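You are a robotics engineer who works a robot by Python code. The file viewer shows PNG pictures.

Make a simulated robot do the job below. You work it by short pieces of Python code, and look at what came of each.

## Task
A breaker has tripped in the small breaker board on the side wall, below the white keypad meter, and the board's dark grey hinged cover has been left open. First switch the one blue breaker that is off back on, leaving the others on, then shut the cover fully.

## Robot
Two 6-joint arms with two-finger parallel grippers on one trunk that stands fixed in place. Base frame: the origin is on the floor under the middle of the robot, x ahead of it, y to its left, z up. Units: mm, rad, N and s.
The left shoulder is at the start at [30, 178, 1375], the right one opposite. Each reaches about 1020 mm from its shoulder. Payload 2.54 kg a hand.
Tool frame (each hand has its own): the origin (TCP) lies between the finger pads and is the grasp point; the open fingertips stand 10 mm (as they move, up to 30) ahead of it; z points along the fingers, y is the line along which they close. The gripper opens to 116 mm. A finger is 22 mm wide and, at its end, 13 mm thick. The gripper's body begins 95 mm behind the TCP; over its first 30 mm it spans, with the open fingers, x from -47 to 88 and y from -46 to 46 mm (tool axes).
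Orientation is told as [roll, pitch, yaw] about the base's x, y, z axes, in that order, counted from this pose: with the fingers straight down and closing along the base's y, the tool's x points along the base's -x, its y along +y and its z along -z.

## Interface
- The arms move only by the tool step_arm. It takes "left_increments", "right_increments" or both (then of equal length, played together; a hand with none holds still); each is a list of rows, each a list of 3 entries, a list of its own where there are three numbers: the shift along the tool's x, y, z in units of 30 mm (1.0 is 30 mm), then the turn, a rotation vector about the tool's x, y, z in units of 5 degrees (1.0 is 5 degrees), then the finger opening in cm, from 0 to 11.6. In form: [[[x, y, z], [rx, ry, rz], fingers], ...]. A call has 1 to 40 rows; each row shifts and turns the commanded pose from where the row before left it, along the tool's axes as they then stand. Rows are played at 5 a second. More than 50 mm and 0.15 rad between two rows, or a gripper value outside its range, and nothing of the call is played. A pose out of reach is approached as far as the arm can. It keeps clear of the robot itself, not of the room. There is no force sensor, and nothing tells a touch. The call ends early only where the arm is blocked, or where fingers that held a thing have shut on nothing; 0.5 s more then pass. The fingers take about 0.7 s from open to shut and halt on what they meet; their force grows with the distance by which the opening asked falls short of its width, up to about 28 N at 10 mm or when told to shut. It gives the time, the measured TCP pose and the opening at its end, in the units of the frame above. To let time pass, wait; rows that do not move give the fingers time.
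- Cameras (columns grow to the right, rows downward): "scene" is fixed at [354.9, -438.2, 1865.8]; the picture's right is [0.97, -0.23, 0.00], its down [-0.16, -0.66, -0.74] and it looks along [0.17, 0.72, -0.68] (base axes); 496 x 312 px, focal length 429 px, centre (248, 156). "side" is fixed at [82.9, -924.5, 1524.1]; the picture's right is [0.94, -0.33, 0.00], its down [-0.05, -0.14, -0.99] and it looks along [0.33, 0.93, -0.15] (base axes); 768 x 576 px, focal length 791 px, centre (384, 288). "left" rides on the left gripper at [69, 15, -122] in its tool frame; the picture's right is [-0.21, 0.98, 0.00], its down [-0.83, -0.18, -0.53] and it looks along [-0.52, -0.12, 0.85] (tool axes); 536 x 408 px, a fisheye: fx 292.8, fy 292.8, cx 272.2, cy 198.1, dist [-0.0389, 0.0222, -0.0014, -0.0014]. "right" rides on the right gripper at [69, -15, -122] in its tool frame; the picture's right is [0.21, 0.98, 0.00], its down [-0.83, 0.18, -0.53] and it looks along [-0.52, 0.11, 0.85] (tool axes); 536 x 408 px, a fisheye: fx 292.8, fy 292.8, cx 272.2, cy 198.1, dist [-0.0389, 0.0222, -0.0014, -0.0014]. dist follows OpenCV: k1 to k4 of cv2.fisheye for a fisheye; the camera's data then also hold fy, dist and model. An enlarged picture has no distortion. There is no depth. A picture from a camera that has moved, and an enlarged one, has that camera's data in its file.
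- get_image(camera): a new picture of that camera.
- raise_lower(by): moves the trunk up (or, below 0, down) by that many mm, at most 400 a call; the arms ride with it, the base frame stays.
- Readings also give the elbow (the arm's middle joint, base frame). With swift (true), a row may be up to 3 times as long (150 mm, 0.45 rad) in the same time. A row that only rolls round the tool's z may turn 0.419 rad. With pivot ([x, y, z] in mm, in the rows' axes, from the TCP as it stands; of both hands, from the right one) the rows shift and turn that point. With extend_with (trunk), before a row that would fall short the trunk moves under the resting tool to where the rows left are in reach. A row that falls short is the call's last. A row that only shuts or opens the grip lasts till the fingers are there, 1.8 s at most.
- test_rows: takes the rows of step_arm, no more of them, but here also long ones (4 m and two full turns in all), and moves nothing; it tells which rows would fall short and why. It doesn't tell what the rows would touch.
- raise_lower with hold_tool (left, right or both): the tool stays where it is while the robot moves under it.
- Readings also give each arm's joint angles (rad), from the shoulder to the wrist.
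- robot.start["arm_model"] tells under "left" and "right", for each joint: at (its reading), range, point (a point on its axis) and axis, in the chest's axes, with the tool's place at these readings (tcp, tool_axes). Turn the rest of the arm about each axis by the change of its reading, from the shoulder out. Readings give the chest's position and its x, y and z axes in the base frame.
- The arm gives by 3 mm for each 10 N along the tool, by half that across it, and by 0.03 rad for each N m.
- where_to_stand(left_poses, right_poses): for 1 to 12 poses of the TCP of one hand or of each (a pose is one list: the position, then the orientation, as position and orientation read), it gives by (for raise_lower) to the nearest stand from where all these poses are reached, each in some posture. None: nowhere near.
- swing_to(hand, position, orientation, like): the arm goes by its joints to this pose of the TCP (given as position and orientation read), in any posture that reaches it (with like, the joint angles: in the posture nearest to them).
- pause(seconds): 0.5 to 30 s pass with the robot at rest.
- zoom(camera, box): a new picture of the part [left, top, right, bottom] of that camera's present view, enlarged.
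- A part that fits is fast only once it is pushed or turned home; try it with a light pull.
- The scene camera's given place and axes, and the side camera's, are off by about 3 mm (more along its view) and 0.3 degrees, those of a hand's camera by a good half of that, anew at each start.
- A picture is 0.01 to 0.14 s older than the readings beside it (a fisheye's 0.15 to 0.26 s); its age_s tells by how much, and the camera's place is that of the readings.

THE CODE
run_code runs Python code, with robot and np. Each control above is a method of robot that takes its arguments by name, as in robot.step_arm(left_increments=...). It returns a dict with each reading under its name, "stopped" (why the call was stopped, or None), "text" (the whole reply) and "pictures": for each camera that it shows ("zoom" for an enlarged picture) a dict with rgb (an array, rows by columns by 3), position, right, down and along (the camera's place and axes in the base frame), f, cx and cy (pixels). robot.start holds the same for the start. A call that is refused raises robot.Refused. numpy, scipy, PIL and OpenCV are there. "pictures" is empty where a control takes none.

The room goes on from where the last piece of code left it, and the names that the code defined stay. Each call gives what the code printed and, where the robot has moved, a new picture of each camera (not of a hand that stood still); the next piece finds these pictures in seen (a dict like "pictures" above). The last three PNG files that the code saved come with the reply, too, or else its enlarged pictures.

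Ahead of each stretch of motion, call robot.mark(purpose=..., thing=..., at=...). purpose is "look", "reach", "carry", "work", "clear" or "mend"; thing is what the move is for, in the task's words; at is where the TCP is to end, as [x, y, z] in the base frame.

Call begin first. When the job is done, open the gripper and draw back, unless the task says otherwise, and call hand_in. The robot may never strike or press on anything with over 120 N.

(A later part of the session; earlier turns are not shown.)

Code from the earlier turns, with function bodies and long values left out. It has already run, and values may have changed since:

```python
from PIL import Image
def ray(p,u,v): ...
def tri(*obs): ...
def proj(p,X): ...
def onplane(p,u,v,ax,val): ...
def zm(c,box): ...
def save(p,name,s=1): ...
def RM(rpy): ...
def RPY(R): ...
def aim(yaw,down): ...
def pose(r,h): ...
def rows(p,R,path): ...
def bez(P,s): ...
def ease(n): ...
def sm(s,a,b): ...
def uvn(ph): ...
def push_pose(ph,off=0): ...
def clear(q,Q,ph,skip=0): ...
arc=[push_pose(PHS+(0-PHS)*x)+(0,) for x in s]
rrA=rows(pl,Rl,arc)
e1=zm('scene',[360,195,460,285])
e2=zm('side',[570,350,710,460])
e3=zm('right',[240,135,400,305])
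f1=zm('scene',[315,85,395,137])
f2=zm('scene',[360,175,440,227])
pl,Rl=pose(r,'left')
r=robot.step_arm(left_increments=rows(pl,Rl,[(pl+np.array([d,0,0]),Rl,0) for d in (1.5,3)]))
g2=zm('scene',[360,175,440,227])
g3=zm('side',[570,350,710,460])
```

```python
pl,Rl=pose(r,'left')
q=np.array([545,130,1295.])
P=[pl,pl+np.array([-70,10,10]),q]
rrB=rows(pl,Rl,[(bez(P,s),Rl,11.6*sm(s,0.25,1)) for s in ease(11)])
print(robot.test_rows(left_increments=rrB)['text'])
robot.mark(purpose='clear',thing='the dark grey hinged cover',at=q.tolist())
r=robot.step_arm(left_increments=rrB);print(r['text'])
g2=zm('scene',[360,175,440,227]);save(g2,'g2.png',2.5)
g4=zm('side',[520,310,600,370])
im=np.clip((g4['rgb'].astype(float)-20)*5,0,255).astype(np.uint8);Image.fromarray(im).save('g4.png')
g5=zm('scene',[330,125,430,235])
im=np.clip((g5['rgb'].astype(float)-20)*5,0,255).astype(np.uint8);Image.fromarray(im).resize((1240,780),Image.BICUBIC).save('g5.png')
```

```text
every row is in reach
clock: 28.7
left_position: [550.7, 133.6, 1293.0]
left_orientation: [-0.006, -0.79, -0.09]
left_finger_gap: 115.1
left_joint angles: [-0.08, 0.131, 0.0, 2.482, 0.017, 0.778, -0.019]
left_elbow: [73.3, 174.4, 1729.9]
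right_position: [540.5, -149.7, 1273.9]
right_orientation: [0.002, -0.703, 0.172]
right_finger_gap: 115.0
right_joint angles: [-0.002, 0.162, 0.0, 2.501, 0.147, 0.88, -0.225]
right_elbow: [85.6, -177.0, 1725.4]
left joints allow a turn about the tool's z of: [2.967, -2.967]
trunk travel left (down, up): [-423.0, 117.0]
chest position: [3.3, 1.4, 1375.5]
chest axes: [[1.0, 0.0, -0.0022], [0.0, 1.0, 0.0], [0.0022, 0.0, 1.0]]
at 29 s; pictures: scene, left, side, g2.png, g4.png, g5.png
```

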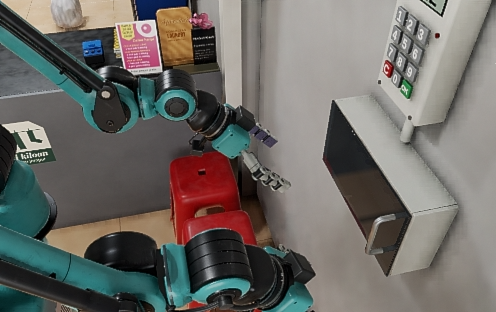

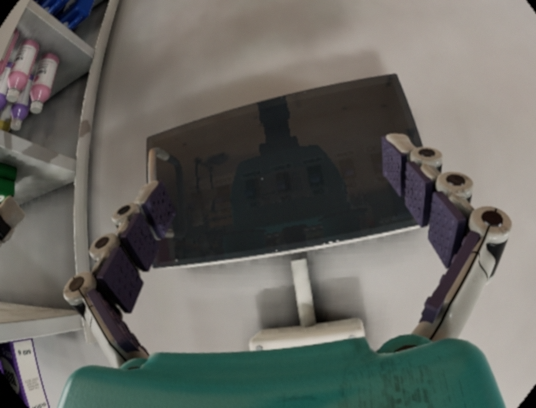

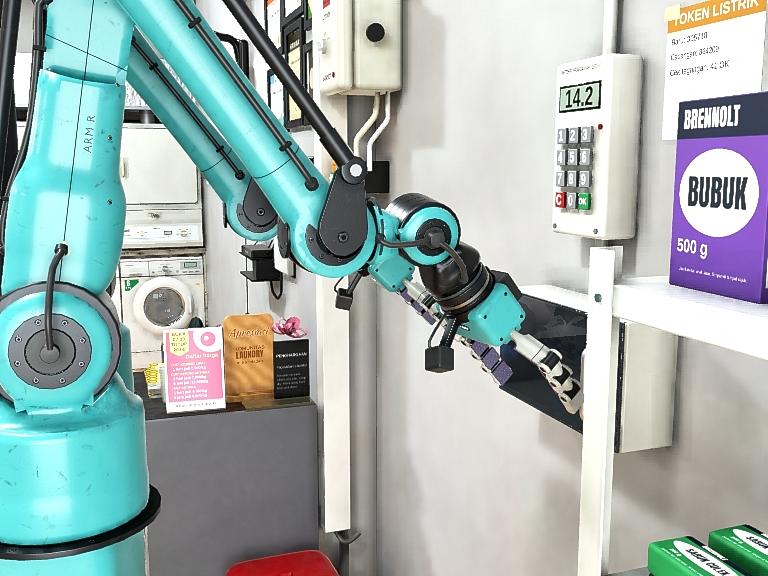

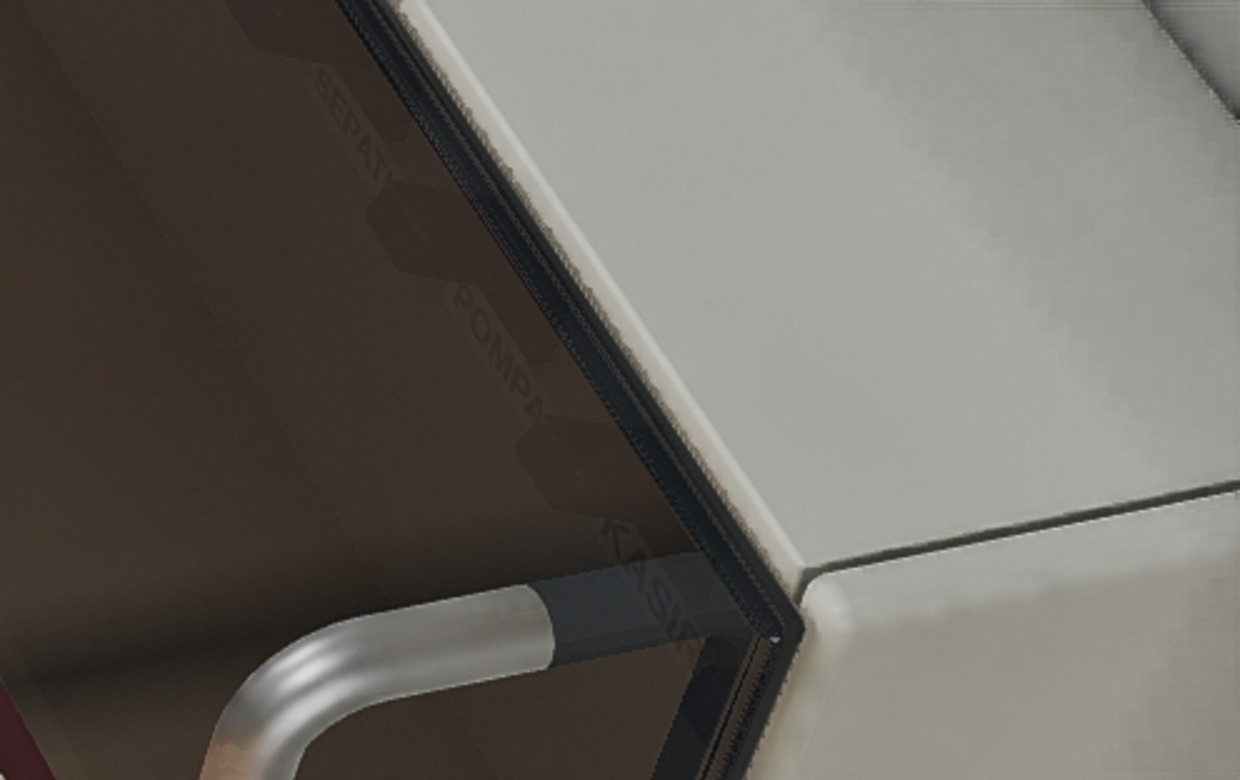

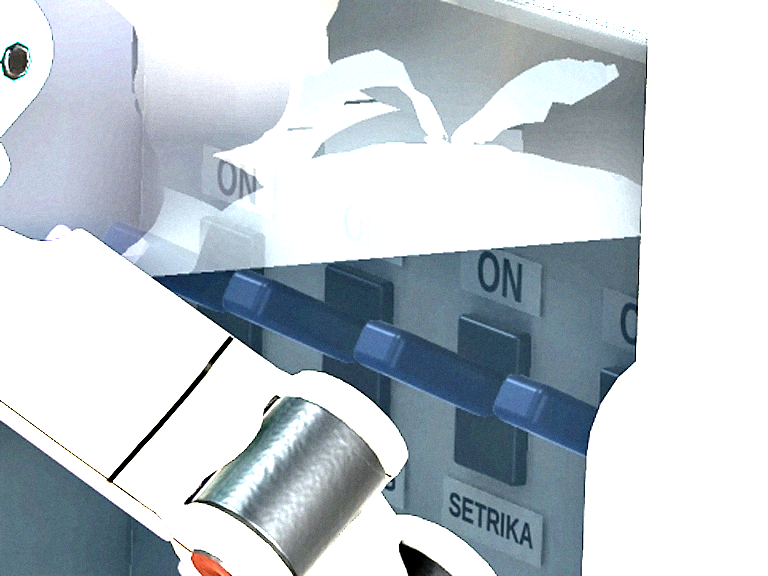

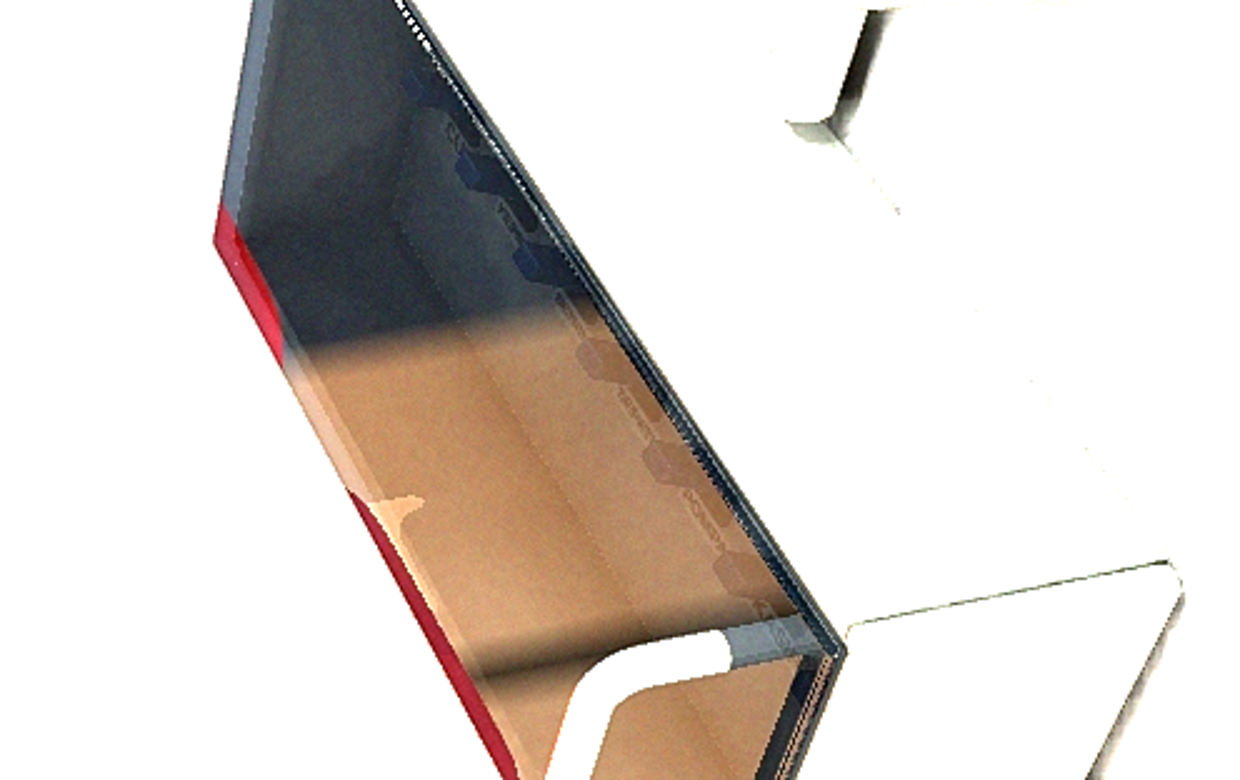

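Request:
hand_in()

```text
Handed in.
```

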